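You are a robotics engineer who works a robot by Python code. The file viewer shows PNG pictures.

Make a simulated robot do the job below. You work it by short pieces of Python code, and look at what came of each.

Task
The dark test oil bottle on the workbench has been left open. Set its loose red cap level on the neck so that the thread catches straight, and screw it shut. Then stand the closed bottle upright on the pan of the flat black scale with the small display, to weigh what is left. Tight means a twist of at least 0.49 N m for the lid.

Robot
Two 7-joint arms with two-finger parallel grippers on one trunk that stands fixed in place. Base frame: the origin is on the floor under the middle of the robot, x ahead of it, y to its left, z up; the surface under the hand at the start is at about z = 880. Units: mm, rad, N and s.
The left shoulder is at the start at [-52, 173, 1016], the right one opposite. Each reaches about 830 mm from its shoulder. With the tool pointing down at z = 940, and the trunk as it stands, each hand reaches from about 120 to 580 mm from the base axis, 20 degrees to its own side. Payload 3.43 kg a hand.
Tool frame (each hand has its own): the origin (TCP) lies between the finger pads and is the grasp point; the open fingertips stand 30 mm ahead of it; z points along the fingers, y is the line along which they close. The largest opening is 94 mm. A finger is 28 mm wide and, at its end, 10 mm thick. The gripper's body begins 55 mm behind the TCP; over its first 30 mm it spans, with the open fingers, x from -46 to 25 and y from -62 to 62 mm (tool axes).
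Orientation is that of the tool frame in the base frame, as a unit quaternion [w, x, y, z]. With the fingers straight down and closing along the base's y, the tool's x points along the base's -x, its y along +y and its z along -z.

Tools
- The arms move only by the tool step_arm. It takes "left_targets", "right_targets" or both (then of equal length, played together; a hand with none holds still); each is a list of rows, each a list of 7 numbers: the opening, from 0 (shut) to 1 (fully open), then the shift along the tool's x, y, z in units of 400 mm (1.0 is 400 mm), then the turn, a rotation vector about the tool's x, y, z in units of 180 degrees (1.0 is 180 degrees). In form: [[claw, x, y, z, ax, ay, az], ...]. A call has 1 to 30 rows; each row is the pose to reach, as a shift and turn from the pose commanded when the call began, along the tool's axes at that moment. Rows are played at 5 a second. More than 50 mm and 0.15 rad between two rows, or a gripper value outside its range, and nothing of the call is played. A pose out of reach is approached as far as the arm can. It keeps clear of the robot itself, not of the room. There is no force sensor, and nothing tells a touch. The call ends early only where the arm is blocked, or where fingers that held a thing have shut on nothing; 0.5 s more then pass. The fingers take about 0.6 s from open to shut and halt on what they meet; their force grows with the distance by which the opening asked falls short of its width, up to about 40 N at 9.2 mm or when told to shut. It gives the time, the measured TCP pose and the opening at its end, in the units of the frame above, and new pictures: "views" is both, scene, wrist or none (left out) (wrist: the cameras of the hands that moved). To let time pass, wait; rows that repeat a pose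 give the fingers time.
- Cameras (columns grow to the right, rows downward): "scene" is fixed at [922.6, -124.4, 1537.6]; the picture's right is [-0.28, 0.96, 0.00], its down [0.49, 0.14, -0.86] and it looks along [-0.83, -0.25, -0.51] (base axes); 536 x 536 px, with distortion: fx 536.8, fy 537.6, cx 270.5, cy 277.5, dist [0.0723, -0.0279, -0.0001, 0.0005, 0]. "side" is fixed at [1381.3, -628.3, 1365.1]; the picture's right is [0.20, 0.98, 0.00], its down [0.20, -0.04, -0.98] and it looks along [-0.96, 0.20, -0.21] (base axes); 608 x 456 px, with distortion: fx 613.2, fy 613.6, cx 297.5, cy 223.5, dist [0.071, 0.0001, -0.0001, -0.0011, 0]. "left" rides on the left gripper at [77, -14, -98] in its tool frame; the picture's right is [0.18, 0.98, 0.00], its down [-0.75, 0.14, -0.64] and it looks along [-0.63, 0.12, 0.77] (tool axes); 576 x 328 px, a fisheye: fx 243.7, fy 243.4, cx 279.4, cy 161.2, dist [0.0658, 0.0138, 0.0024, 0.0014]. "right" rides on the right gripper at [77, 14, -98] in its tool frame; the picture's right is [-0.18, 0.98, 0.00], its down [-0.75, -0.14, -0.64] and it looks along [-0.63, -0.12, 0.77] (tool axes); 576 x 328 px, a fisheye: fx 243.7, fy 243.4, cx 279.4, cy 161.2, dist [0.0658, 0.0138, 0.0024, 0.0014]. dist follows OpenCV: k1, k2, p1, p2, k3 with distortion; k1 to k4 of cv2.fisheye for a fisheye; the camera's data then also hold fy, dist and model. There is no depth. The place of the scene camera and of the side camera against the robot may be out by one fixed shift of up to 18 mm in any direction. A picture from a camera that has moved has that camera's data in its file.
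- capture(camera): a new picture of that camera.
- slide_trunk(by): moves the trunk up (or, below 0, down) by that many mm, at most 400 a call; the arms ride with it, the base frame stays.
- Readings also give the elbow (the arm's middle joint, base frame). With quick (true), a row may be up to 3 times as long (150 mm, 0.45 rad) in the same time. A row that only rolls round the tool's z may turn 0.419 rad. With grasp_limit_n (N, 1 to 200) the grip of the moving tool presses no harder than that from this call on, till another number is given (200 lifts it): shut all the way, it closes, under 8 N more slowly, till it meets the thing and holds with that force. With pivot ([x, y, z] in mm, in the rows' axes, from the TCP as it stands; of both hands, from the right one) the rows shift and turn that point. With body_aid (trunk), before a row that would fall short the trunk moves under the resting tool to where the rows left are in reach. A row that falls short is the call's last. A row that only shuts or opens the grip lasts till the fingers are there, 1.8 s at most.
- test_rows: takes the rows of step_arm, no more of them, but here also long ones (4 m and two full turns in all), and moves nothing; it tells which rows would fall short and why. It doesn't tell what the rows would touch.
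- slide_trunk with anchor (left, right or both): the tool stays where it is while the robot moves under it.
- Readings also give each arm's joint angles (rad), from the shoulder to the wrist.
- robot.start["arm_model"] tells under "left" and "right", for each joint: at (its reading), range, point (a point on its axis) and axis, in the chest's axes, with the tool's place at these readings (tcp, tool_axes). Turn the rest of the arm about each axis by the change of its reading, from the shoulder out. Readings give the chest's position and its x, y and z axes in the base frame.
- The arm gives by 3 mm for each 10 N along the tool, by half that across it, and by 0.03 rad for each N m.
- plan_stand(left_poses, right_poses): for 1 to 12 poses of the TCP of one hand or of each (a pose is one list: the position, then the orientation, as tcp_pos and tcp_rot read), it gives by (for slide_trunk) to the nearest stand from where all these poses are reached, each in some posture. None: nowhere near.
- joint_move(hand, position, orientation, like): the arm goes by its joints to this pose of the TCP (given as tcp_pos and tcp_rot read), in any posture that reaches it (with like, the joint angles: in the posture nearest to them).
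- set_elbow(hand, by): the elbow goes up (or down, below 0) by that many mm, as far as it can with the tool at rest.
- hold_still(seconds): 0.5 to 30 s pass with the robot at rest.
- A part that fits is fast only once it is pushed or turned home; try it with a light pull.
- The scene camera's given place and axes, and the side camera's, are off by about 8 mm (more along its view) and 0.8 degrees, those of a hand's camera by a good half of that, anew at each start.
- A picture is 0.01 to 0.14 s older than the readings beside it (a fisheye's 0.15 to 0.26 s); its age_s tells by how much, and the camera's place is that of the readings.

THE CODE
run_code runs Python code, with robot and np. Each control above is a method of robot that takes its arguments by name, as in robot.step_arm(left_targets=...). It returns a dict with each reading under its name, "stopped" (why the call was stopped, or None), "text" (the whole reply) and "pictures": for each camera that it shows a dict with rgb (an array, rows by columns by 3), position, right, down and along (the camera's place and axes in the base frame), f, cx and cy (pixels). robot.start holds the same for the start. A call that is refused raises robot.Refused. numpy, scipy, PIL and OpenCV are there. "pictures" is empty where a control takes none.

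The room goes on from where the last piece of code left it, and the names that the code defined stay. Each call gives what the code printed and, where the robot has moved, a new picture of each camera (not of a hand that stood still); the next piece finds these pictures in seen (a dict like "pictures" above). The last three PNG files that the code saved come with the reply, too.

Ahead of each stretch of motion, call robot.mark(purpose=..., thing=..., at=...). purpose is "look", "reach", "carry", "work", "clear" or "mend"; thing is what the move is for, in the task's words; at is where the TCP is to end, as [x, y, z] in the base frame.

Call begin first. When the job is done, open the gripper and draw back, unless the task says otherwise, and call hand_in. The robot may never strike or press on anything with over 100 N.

Request:
begin()

```text
The code runs in /workdir/runs/start0.
clock: 0.0
left_tcp_pos: [294.9, -29.2, 1214.6]
left_tcp_rot: [0.0, 0.002, 1.0, 0.001]
left_width: 94.1
left_joint angles: [-1.127, 0.422, -0.424, 1.07, -0.188, 1.812, 0.665]
left_elbow: [72.3, 140.4, 1313.4]
right_tcp_pos: [33.8, -431.5, 1214.0]
right_tcp_rot: [0.0, 0.0, 1.0, 0.0]
right_width: 94.1
right_joint angles: [1.115, -0.536, -0.049, 1.583, -0.04, 1.721, -1.199]
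right_elbow: [-70.6, -160.6, 1342.0]
trunk travel left (down, up): [-292.0, 44.0]
chest position: [-81.6, -0.2, 1019.8]
chest axes: [[0.9912, -0.0002, -0.1322], [0.0002, 1.0, 0.0], [0.1322, 0.0, 0.9912]]
at 0 s; pictures: scene, right, left, side
```

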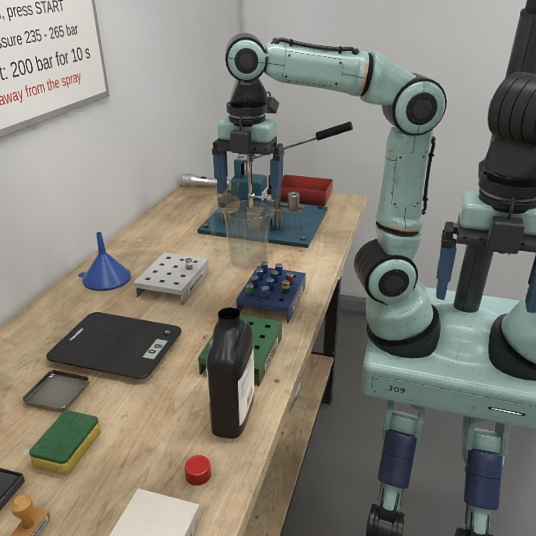

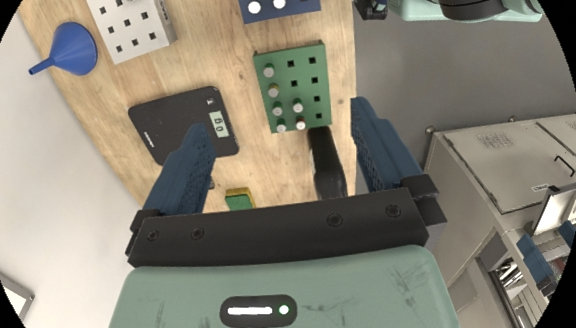

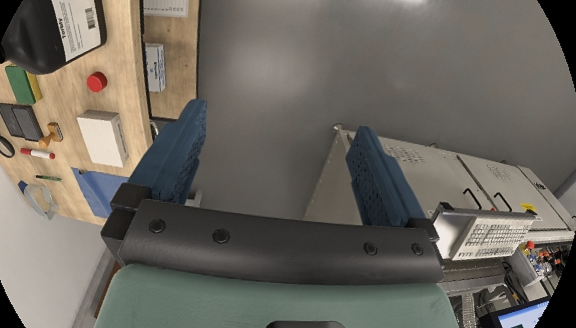

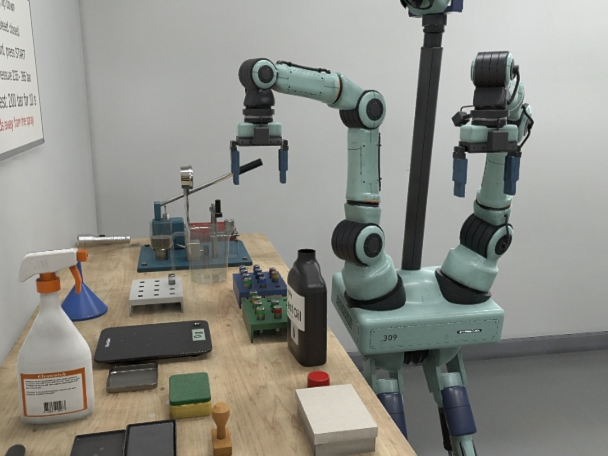

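```python
import cv2, json
from PIL import Image
s=robot.start
print(s.keys())
print(s['text'])
print(s['arm_model'])
P=s['pictures']
for k,v in P.items():
    print(k,{a:b for a,b in v.items() if a!='rgb'}, v['rgb'].shape)
def crop(p,box,sc,name):
    im=Image.fromarray(p['rgb'] if isinstance(p,dict) else p).crop(box)
    im=im.resize((im.width*sc,im.height*sc),Image.BICUBIC); im.save(name)
crop(P['scene'],(130,280,330,500),5,'a.png')
crop(P['side'],(240,230,400,420),6,'b.png')
crop(P['left'],(0,0,200,160),6,'c.png')
```

```text
dict_keys(['stopped', 'text', 'clock', 'left_tcp_pos', 'left_tcp_rot', 'left_width', 'left_joint angles', 'left_elbow', 'right_tcp_pos', 'right_tcp_rot', 'right_width', 'right_joint angles', 'right_elbow', 'trunk travel left (down, up)', 'chest position', 'chest axes', 'pictures', 'arm_model'])
clock: 0.0
left_tcp_pos: [294.9, -29.2, 1214.6]
left_tcp_rot: [0.0, 0.002, 1.0, 0.001]
left_width: 94.1
left_joint angles: [-1.127, 0.422, -0.424, 1.07, -0.188, 1.812, 0.665]
left_elbow: [72.3, 140.4, 1313.4]
right_tcp_pos: [33.8, -431.5, 1214.0]
right_tcp_rot: [0.0, 0.0, 1.0, 0.0]
right_width: 94.1
right_joint angles: [1.115, -0.536, -0.049, 1.583, -0.04, 1.721, -1.199]
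right_elbow: [-70.6, -160.6, 1342.0]
trunk travel left (down, up): [-292.0, 44.0]
chest position: [-81.6, -0.2, 1019.8]
chest axes: [[0.9912, -0.0002, -0.1322], [0.0002, 1.0, 0.0], [0.1322, 0.0, 0.9912]]
{'left': {'at': [-1.12696, 0.42185, -0.42499, 1.06936, -0.18815, 1.81235, 0.66567], 'range': [[-2.25147, 2.25147], [-1.46608, 2.05949], [-2.56563, 2.56563], [0.03491, 2.56563], [-2.86234, 2.86234], [-2.00713, 2.00713], [-3.00197, 3.00197]], 'point': [[30.0, 119.2, -148.5], [30.0, 173.4, 0.0], [47.0, 170.1, 95.2], [112.5, 138.7, 311.7], [174.5, 91.7, 377.2], [321.0, -30.0, 445.6], [330.4, -29.8, 376.3]], 'axis': [[0.0, 0.3429, 0.9394], [0.9031, 0.4033, -0.1472], [-0.1758, 0.0345, -0.9838], [0.6613, 0.7444, -0.0921], [-0.724, 0.6012, -0.3382], [0.6129, 0.7856, 0.0848], [-0.1343, -0.0021, 0.991]], 'slides': [False, False, False, False, False, False, False], 'tcp': [348.6, -29.5, 242.5], 'tool_axes': [[-0.991, 0.0014, -0.1343], [0.0011, 1.0, 0.0023], [0.1343, 0.0021, -0.991]]}, 'right': {'at': [1.11492, -0.53529, -0.04887, 1.58266, -0.03927, 1.7202, -1.19834], 'range': [[-2.25147, 2.25147], [-1.46608, 2.05949], [-2.56563, 2.56563], [0.03491, 2.56563], [-2.86234, 2.86234], [-2.00713, 2.00713], [-3.00197, 3.00197]], 'point': [[30.0, -119.2, -148.5], [30.0, -173.4, 0.0], [8.3, -160.4, 93.3], [-30.5, -162.5, 318.5], [-6.3, -245.8, 371.4], [61.9, -432.2, 410.9], [71.2, -432.2, 341.5]], 'axis': [[0.0, 0.3429, -0.9394], [0.8979, 0.4136, 0.151], [-0.2246, 0.1353, 0.965], [0.9153, 0.3691, 0.1613], [0.337, -0.9211, 0.1952], [0.9233, 0.3639, 0.1232], [0.1322, 0.0, -0.9912]], 'slides': [False, False, False, False, False, False, False], 'tcp': [89.0, -432.2, 207.7], 'tool_axes': [[-0.9912, -0.0001, -0.1322], [-0.0001, 1.0, 0.0], [0.1322, 0.0, -0.9912]]}}
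scene {'position': array([ 922.6, -124.4, 1537.6]), 'right': array([-0.2848,  0.9586,  0.    ]), 'down': array([ 0.4879,  0.145 , -0.8608]), 'along': array([-0.8251, -0.2451, -0.509 ]), 'f': 536.8, 'cx': 270.5, 'cy': 277.5, 'fy': 537.6, 'dist': array([ 0.0723, -0.0279, -0.0001,  0.0005,  0.    ]), 'model': 'radial', 'age_s': 0.098} (536, 536, 3)
right {'position': array([ -42.1, -417.7, 1312.4]), 'right': array([ 1.832e-01,  9.831e-01, -9.000e-04]), 'down': array([ 0.7534, -0.1397,  0.6425]), 'along': array([ 0.6315, -0.1184, -0.7663]), 'f': 243.7, 'cx': 279.4, 'cy': 161.2, 'fy': 243.4, 'dist': array([0.0658, 0.0138, 0.0024, 0.0014]), 'model': 'fisheye', 'age_s': 0.239} (328, 576, 3)
left {'position': array([ 218.4,  -43.5, 1313.2]), 'right': array([-0.1828,  0.9831,  0.003 ]), 'down': array([0.7534, 0.1382, 0.6429]), 'along': array([ 0.6317,  0.1198, -0.766 ]), 'f': 243.7, 'cx': 279.4, 'cy': 161.2, 'fy': 243.4, 'dist': array([0.0658, 0.0138, 0.0024, 0.0014]), 'model': 'fisheye', 'age_s': 0.197} (328, 576, 3)
side {'position': array([1381.3, -628.3, 1365.1]), 'right': array([0.2023, 0.9793, 0.    ]), 'down': array([ 0.2035, -0.042 , -0.9782]), 'along': array([-0.9579,  0.1979, -0.2078]), 'f': 613.2, 'cx': 297.5, 'cy': 223.5, 'fy': 613.6, 'dist': array([ 0.071 ,  0.0001, -0.0001, -0.0011,  0.    ]), 'model': 'radial', 'age_s': 0.11} (456, 608, 3)
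at 0 s; pictures: a.png, b.png, c.png
```

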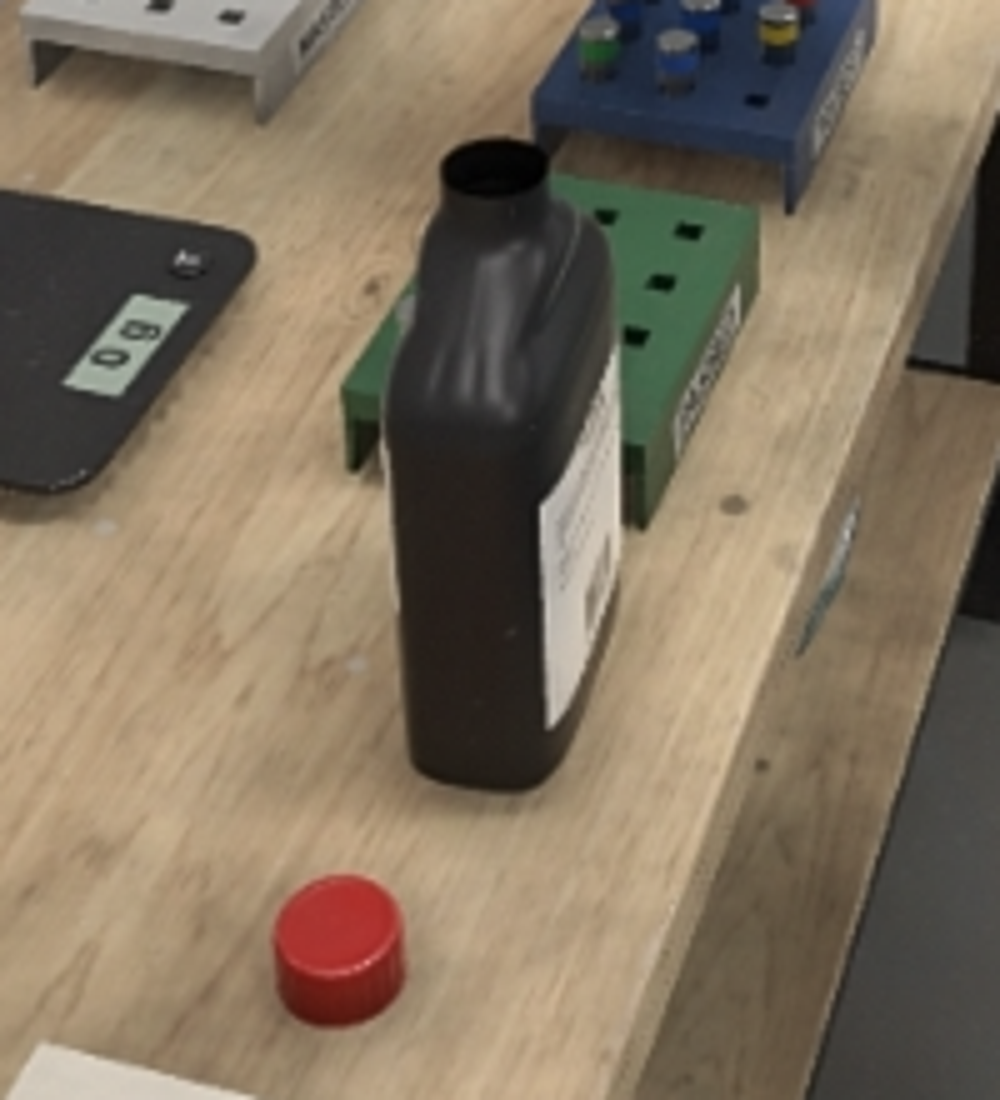

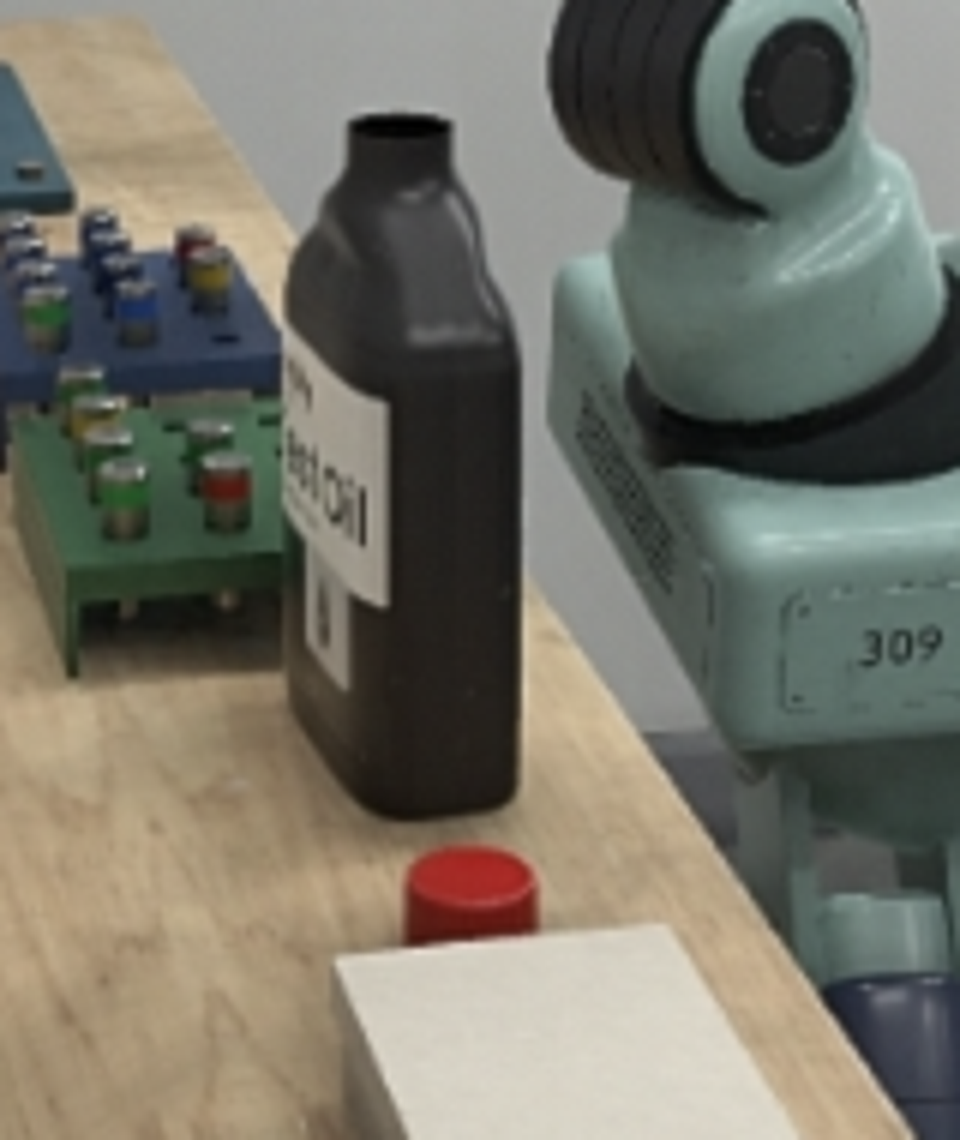

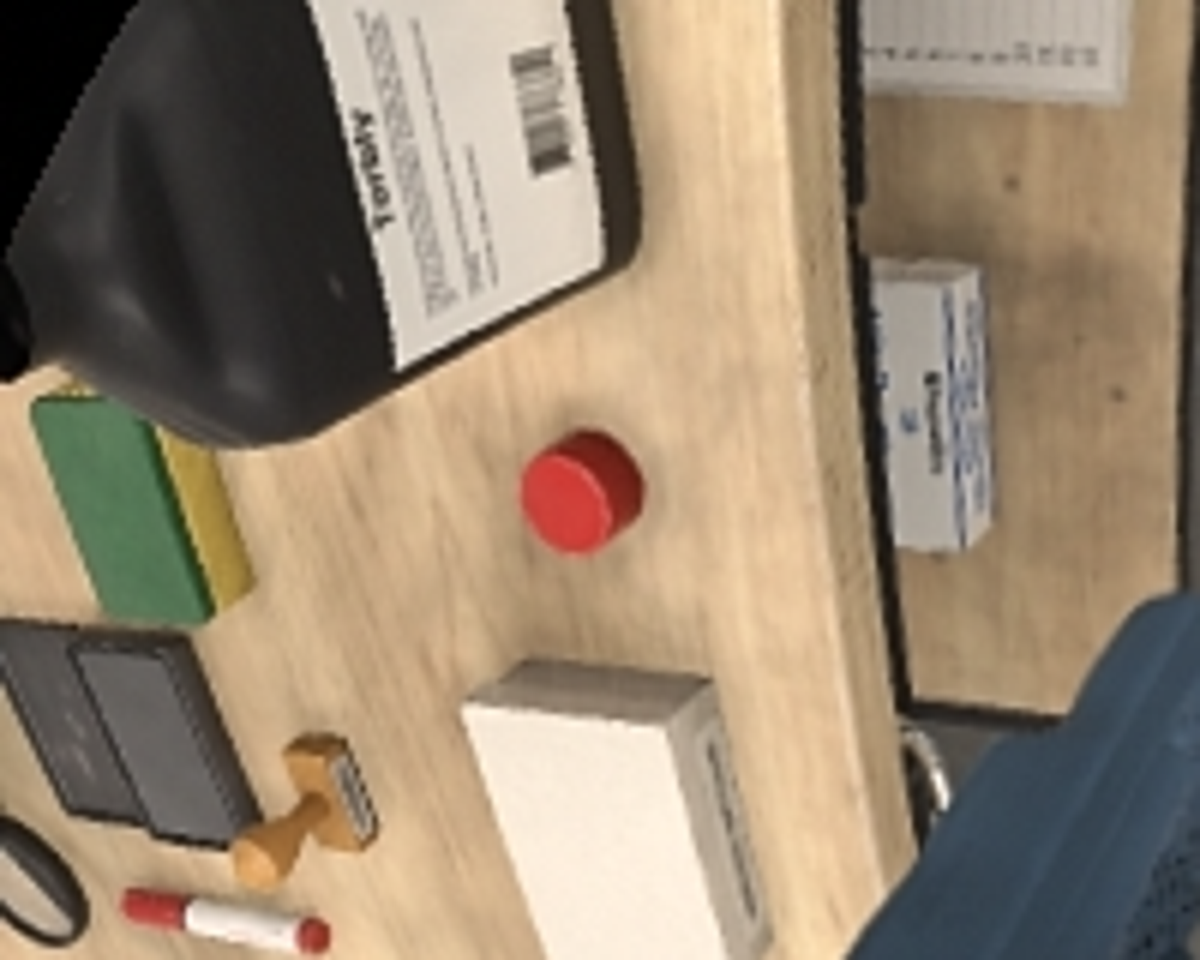

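```python
from scipy.spatial.transform import Rotation as Rot
from scipy.optimize import least_squares
np.set_printoptions(precision=3,suppress=True,linewidth=150)
def camR(p): 
    M=np.array([p['right'],p['down'],p['along']]).T
    U,_,Vt=np.linalg.svd(M); return U@Vt
def K(p): return np.array([[p['f'],0,p['cx']],[0,p['fy'],p['cy']],[0,0,1.]])
def ray(p,uv):
    a=np.array([[uv]],float)
    if p['model']=='fisheye': n=cv2.fisheye.undistortPoints(a,K(p),np.array(p['dist']))[0,0]
    else: n=cv2.undistortPoints(a,K(p),np.array(p['dist']))[0,0]
    d=camR(p)@np.array([n[0],n[1],1]); return np.array(p['position'],float),d/np.linalg.norm(d)
def proj(p,X):
    X=np.atleast_2d(np.array(X,float)); c=(X-p['position'])@camR(p)
    if p['model']=='fisheye':
        r=np.hypot(c[:,0],c[:,1]); th=np.arctan2(r,c[:,2]); k=p['dist']
        td=th*(1+k[0]*th**2+k[1]*th**4+k[2]*th**6+k[3]*th**8)
        return np.c_[p['f']*td*c[:,0]/r+p['cx'],p['fy']*td*c[:,1]/r+p['cy']]
    return cv2.projectPoints(c,np.zeros(3),np.zeros(3),K(p),np.array(p['dist']))[0][:,0]
def onz(p,uv,z):
    o,d=ray(p,uv); return o+d*(z-o[2])/d[2]
def tri(*obs):
    A=np.zeros((3,3));b=np.zeros(3);rs=[ray(p,uv) for p,uv in obs]
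    for o,d in rs:
        M=np.eye(3)-np.outer(d,d);A+=M;b+=M@o
    X=np.linalg.solve(A,b)
    return X,[round(float(np.linalg.norm(np.cross(X-o,d))),1) for o,d in rs]
def un(box,sc,x,y): return (box[0]+(x+.5)/sc-.5, box[1]+(y+.5)/sc-.5)
A=lambda x,y:un((130,280),5,x,y); B=lambda x,y:un((240,230),6,x,y); C=lambda x,y:un((0,0),6,x,y)
print('neck',tri((P['scene'],A(495,168)),(P['side'],B(401,125))))
print('cap top',tri((P['scene'],A(339,925)),(P['side'],B(472,876))))
print('cap top',tri((P['scene'],A(339,925)),(P['side'],B(472,876)),(P['left'],C(565,502))))
print('cap top',tri((P['scene'],A(339,925)),(P['left'],C(565,502))))
crop(P['right'],(110,20,380,220),5,'a.png')
crop(P['scene'],(20,220,220,430),5,'b.png')
crop(P['side'],(70,250,300,420),5,'c.png')
```

```text
neck (array([ 284.705, -382.599, 1071.954]), [3.0, 3.0])
cap top (array([ 417.529, -390.445,  882.446]), [2.5, 2.5])
cap top (array([ 426.159, -391.03 ,  890.064]), [5.7, 3.6, 3.5])
cap top (array([ 426.698, -386.987,  894.526]), [3.5, 3.5])
at 0 s; pictures: a.png, b.png, c.png
```

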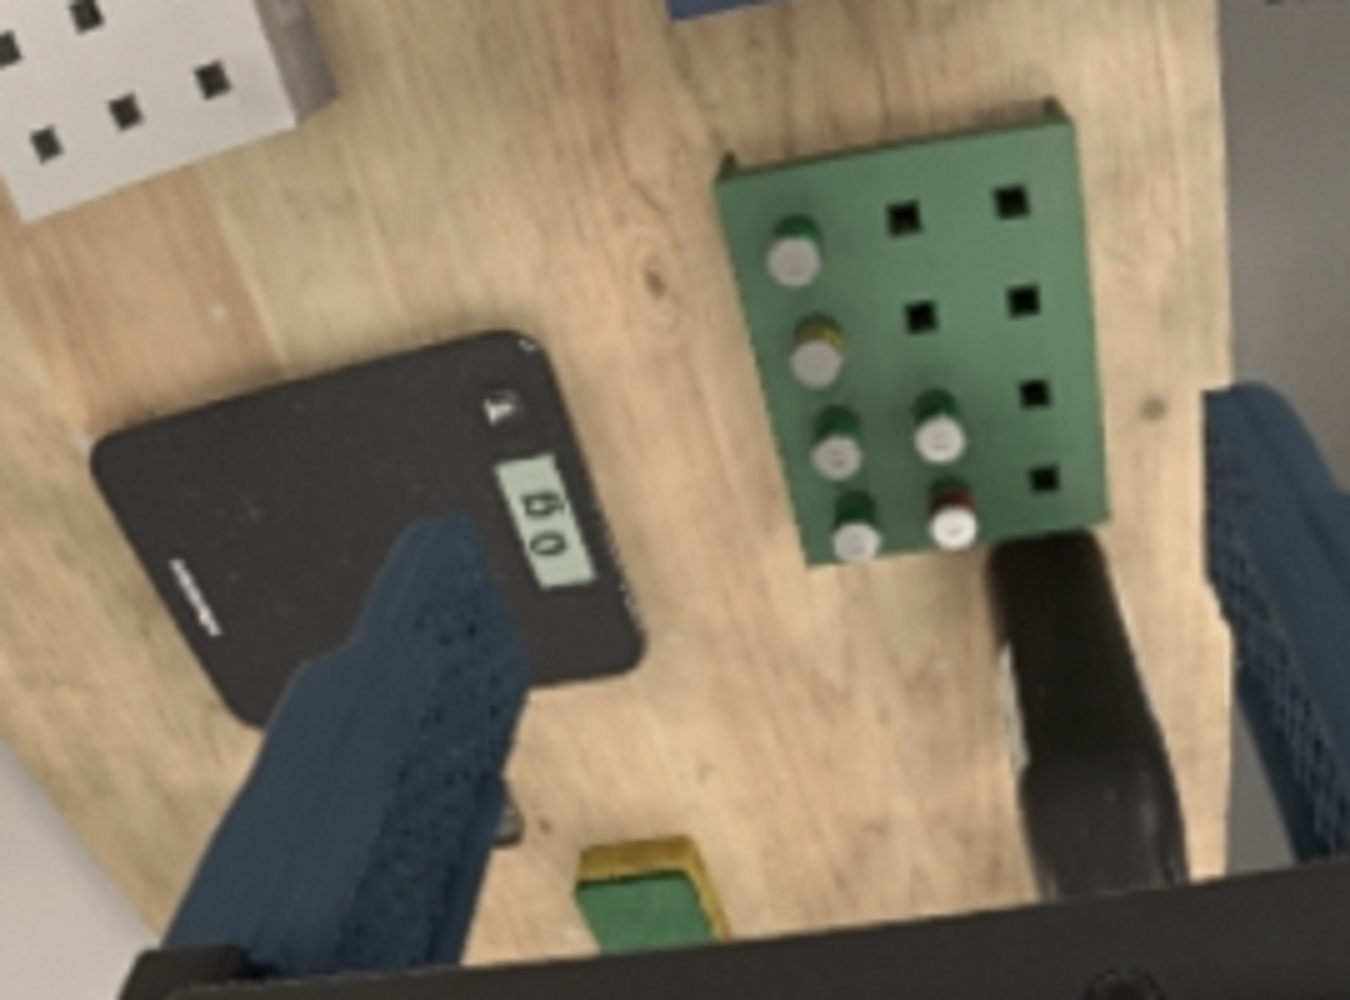

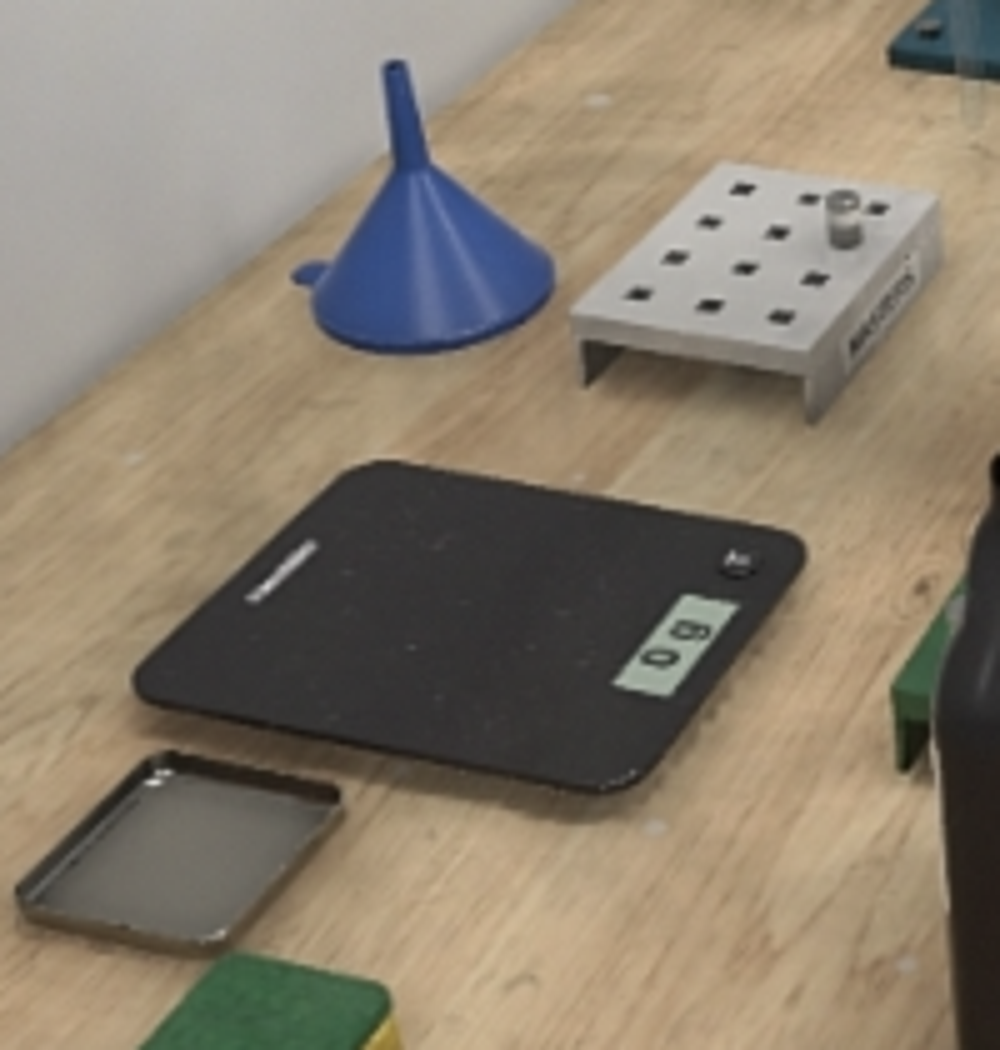

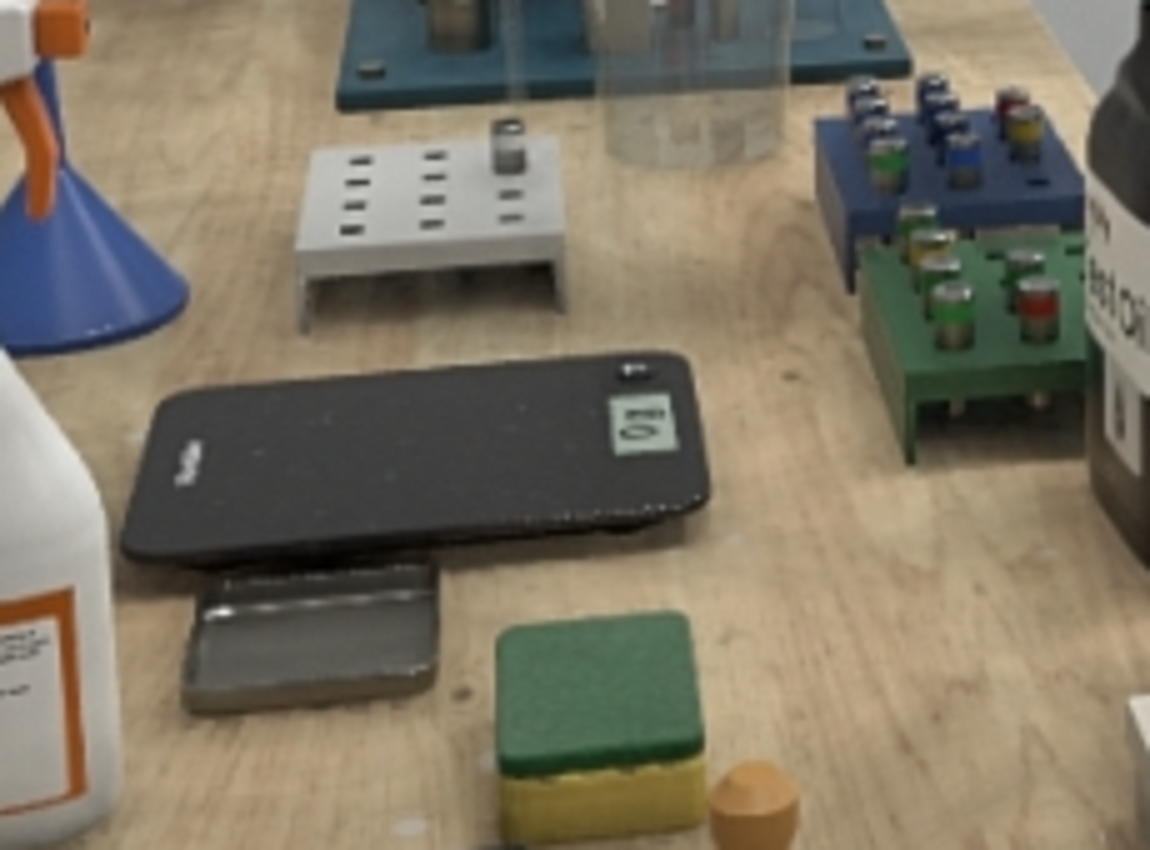

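```python
crop(P['scene'],(0,390,230,536),5,'a.png')
crop(P['side'],(60,350,400,456),4,'b.png')
im=Image.new('RGB',(1500,1100))
def cr(p,box,sc): 
    i=Image.fromarray(p['rgb']).crop(box); return i.resize((i.width*sc,i.height*sc),Image.BICUBIC)
im.paste(cr(P['side'],(215,110,305,195),6),(0,0))
im.paste(cr(P['side'],(440,120,530,205),6),(600,0))
im.paste(cr(P['scene'],(200,120,300,210),6),(0,540))
im.paste(cr(P['scene'],(426,215,536,305),6),(660,540))
im.save('c.png')
```

```text
at 0 s; pictures: a.png, b.png, c.png
```

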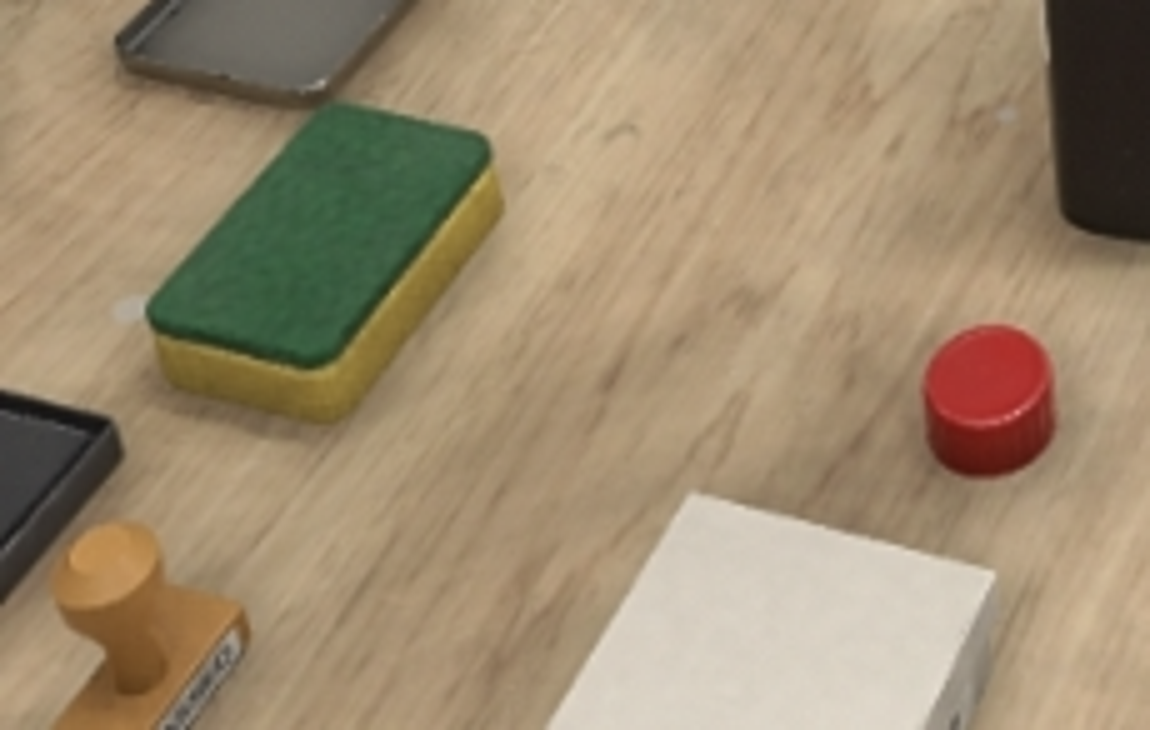

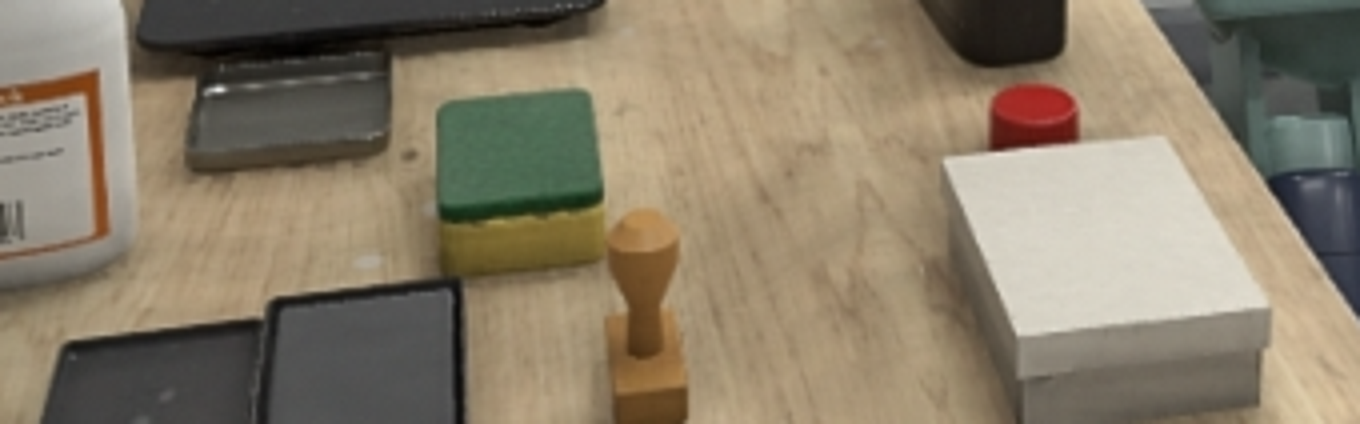

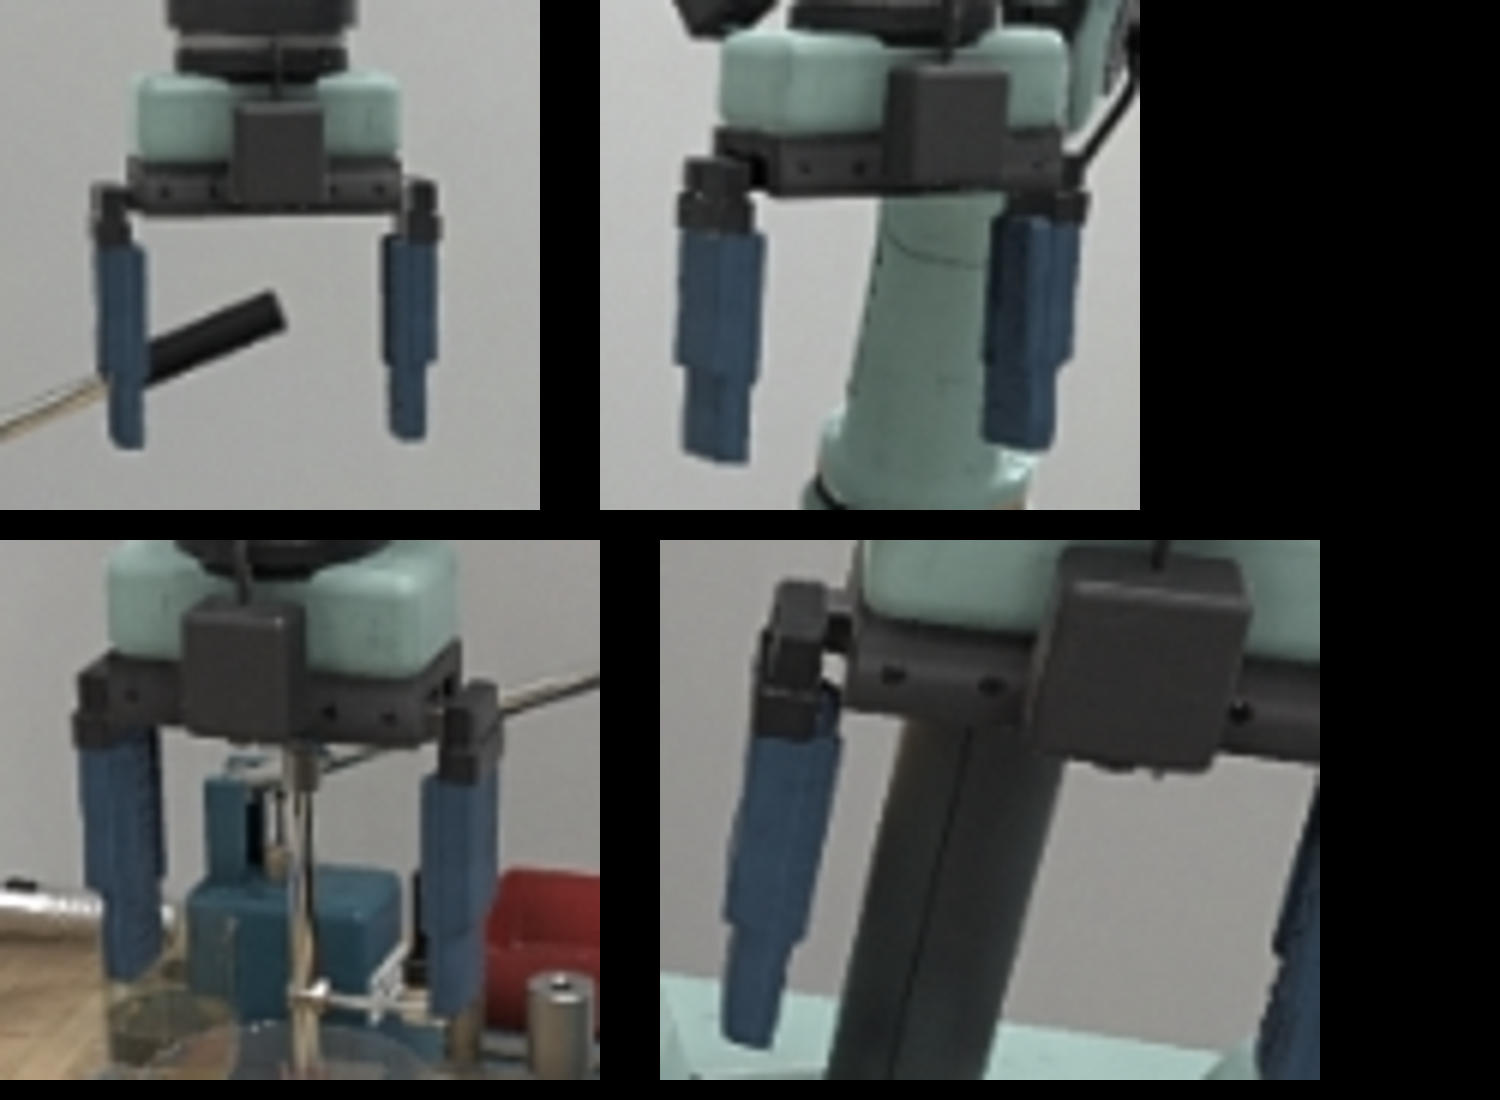

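```python
D=lambda x,y:un((20,220),5,x,y);E=lambda x,y:un((70,250),5,x,y);F=lambda x,y:un((110,20),5,x,y)
G=lambda x,y:un((0,390),5,x,y);H=lambda x,y:un((60,350),4,x,y)
def q2R(q): return Rot.from_quat([q[1],q[2],q[3],q[0]]).as_matrix()
def R2q(R): q=Rot.from_matrix(R).as_quat(); return [q[3],q[0],q[1],q[2]]
V={'sc':('scene',P['scene']),'sd':('side',P['side']),'r0':('right',P['right']),'l0':('left',P['left'])}
obs={
'T_knot':{'sc':A(372,288),'sd':E(792,376),'r0':F(655,281)},
'T_dark':{'sc':A(735,504),'r0':F(1153,408)},
'T_w1':{'sc':A(106,527),'sd':E(727,541),'r0':F(674,637)},
'T_w2':{'sc':A(357,664),'r0':F(940,665),'sd':B(235,785)},
'T_d2':{'sd':E(462,693),'r0':F(545,826)},
'd1':{'sc':D(684,594),'r0':F(495,465),'sd':E(609,397)},
'd2':{'sc':D(740,602),'r0':F(552,455),'sd':E(669,392)},
'd3':{'sc':D(671,698),'r0':F(595,580),'sd':E(679,449)},
'd4':{'sc':D(612,685),'r0':F(545,588),'sd':E(612,455)},
'logo':{'sc':D(282,572),'r0':F(196,598),'sd':E(189,463)},
'g1':{'sc':A(689,231),'r0':F(1011,202)},'g2':{'sc':A(661,283),'r0':F(1023,301)},'g3':{'sc':A(636,336),'r0':F(1034,394)},
'h1':{'sc':D(782,317),'r0':F(211,79),'sd':E(511,218)},'h2':{'sc':D(710,305),'r0':F(124,111),'sd':E(432,224)},'h3':{'sc':D(638,293),'r0':F(46,144),'sd':E(351,230)},
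'nred':{'r0':F(953,527),'sd':B(226,461)},'ngr':{'r0':F(856,542),'sd':B(124,467)},
'cap':{'sc':A(339,925),'sd':B(472,876),'l0':C(565,502)},
'neck':{'sc':A(495,168),'sd':B(401,125)},
'b1':{'sc':G(692,491),'sd':H(943,158),'l0':C(464,706)},
'b2':{'sc':G(995,572),'sd':H(1164,136),'l0':C(665,735)},
'stamp':{'sc':G(103,550),'sd':H(644,222),'l0':C(255,860)},
'lab1':{'sc':A(541,505),'l0':C(397,371)},'lab2':{'sc':A(549,729),'l0':C(605,264)},
}
known=[]
def tip(r,h,sg): return np.array(r[h+'_tcp_pos'])+q2R(r[h+'_tcp_rot'])@np.array([0,sg*(r[h+'_width']/2+5),30])
known+=[('sd',un((215,110),6,127,447),tip(s,'right',-1)),('sd',un((215,110),6,408,438),tip(s,'right',1)),
('sd',un((440,120),6,117,460),tip(s,'left',-1)),('sd',un((440,120),6,417,446),tip(s,'left',1)),
('sc',un((200,120),6,132,433),tip(s,'right',-1)),('sc',un((200,120),6,452,470),tip(s,'right',1)),('sc',un((426,215),6,87,500),tip(s,'left',-1))]
cams=['scene','side','right','left']
corr={c:np.zeros(6) for c in cams}
def fix(name,p,c=None):
    c=corr[name] if c is None else c
    R=camR(p); R2=R@Rot.from_rotvec(c[3:]).as_matrix(); q=dict(p)
    q['position']=np.array(p['position'])+R@c[:3]; q['right'],q['down'],q['along']=R2.T; return q
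def BA(verbose=True):
    global pts,ztab
    names=list(obs)
    X0=np.array([tri(*[(V[v][1],uv) for v,uv in obs[n].items()])[0] for n in names])
    def res(x,rep=False):
        cs={c:x[6*i:6*i+6] for i,c in enumerate(cams)}; zt=x[24]; X=x[25:].reshape(-1,3)
        W={v:fix(n,p,cs[n]) for v,(n,p) in V.items()}; r=[]
        for n,Xi in zip(names,X):
            for v,uv in obs[n].items():
                e=proj(W[v],Xi)[0]-uv; r+=list(e/0.4)
                if rep and np.abs(e).max()>0.8: print('  res',n,v,e)
            if n.startswith('T_'): r.append((Xi[2]-zt)/0.3)
        for v,uv,Xk in known:
            e=proj(W[v],Xk)[0]-uv; r+=list(e/0.7)
            if rep and np.abs(e).max()>0.8: print('  known',v,e)
        for c in cams:
            sg=(10,0.012) if c in('scene','side') else (3,0.006)
            r+=list(cs[c][:3]/sg[0])+list(cs[c][3:]/sg[1])
        r.append((zt-880)/10)
        return np.array(r)
    o=least_squares(res,np.r_[np.zeros(24),880,X0.ravel()],loss='soft_l1',f_scale=2,x_scale=np.r_[np.tile([1,1,1,.002,.002,.002],4),np.ones(1+X0.size)])
    res(o.x,True)
    for i,c in enumerate(cams): corr[c]=o.x[6*i:6*i+6]; print(c,corr[c])
    sd=np.sqrt(np.diag(np.linalg.inv(o.jac.T@o.jac)))
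    ztab=o.x[24]; pts=dict(zip(names,o.x[25:].reshape(-1,3))); print('ztab',ztab,sd[24])
    if verbose:
        for n,e in zip(names,sd[25:].reshape(-1,3)): print(n,pts[n].round(1),e.round(1))
BA()
```

```text
res stamp l0 [-0.366  0.941]
  known sd [0.337 0.927]
  known sc [ 0.324 -2.157]
scene [ -1.315 -14.637 -11.71    0.005   0.002  -0.006]
side [  6.795 -17.932   4.552  -0.001  -0.001   0.   ]
right [  3.509  -1.599 -11.679   0.001   0.001   0.   ]
left [ 1.818 -3.067 -3.512  0.004 -0.004 -0.004]
ztab 880.2239870804939 1.6241423902677592
T_knot [  93.1 -513.3  880.3] [2.4 1.3 1.6]
T_dark [ 179.2 -331.2  880.3] [2.3 1.2 1.6]
T_w1 [ 257.  -551.2  880.1] [2.2 1.5 1.6]
T_w2 [ 295.2 -434.4  880.2] [2.1 1.3 1.6]
T_d2 [ 362.3 -650.8  880.2] [2.4 1.9 1.7]
d1 [ 147.4 -593.   898.8] [2.3 1.5 1.7]
d2 [ 147.4 -568.4  899.6] [2.3 1.4 1.7]
d3 [ 208.3 -568.1  898.8] [2.2 1.5 1.7]
d4 [ 208.1 -593.   898.5] [2.2 1.6 1.7]
logo [ 179.6 -756.3  898.2] [2.5 1.9 1.9]
g1 [  73.6 -381.5  923.5] [2.3 1.1 1.6]
g2 [ 109.4 -381.8  922.8] [2.2 1.1 1.6]
g3 [ 145.  -381.4  923.1] [2.2 1.1 1.6]
h1 [ -27.7 -631.1  922.3] [2.7 1.6 1.8]
h2 [ -27.8 -667.1  922.2] [2.7 1.7 1.8]
h3 [ -27.2 -703.1  922.2] [2.8 1.8 1.8]
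nred [ 180.9 -417.6  947.1] [2.2 1.2 1.5]
ngr [ 180.7 -453.   947.5] [2.2 1.2 1.5]
cap [ 417.8 -386.8  903. ] [2.1 1.4 1.8]
neck [ 286.5 -379.4 1092. ] [2.2 1.1 1.3]
b1 [ 492.8 -442.   921.8] [2.1 1.7 1.9]
b2 [ 493.4 -351.1  922.6] [2.1 1.5 1.8]
stamp [ 567.2 -565.6  947. ] [2.1 2.1 2.1]
lab1 [ 333.6 -349.8 1004.6] [2.  1.3 1.7]
lab2 [ 332.5 -349.8  910.2] [2.1 1.4 2. ]
at 0 s; pictures: none, as the robot has not moved
```

```python
from PIL import ImageDraw
def W(v): return fix(*V[v])
def circ(c,r,n=48): t=np.linspace(0,2*np.pi,n); return np.c_[c[0]+r*np.cos(t),c[1]+r*np.sin(t),np.full(n,c[2])]
def rrect(c,a,b,r,yaw=0):
    L=[]
    for k,(sx,sy) in enumerate([(1,1),(-1,1),(-1,-1),(1,-1)]):
        for t in np.linspace(k*np.pi/2,(k+1)*np.pi/2,8): L.append([sx*(a-r)+r*np.cos(t),sy*(b-r)+r*np.sin(t),0])
    L.append(L[0]); L=np.array(L); L=np.concatenate([np.linspace(L[i],L[i+1],5) for i in range(len(L)-1)])
    return L@Rot.from_euler('z',yaw).as_matrix().T+c
def over(p,box,sc,curves,gam=1):
    a=(255*(p['rgb']/255.)**gam).astype(np.uint8)
    i=Image.fromarray(a).crop(box); i=i.resize((i.width*sc,i.height*sc),Image.BICUBIC); d=ImageDraw.Draw(i)
    for cv in curves:
        u=(proj(p,cv)-box[:2]+.5)*sc-.5
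        d.line([tuple(x) for x in u],fill=(0,255,255),width=1)
    return i
bc=np.array([286.5,-379.4,0])
curves=[circ(pts['cap'],19),circ(pts['cap']*[1,1,0]+[0,0,880],19),circ(pts['neck'],16.5),rrect(bc+[0,0,884],60,29,13),rrect(bc+[0,0,1020],60,29,13),rrect([178,-670,898.5],85,110,15)]
over(W('sc'),(30,290,280,500),5,curves,.7).save('a.png')
over(W('sd'),(80,230,350,400),5,curves,.7).save('b.png')
im=Image.new('RGB',(1500,800)); im.paste(over(W('l0'),(0,0,130,130),5,curves,.7),(0,0)); im.paste(over(W('r0'),(210,70,370,220),5,curves,.7),(660,0)); im.save('c.png')
```

```text
at 0 s; pictures: a.png, b.png, c.png
```

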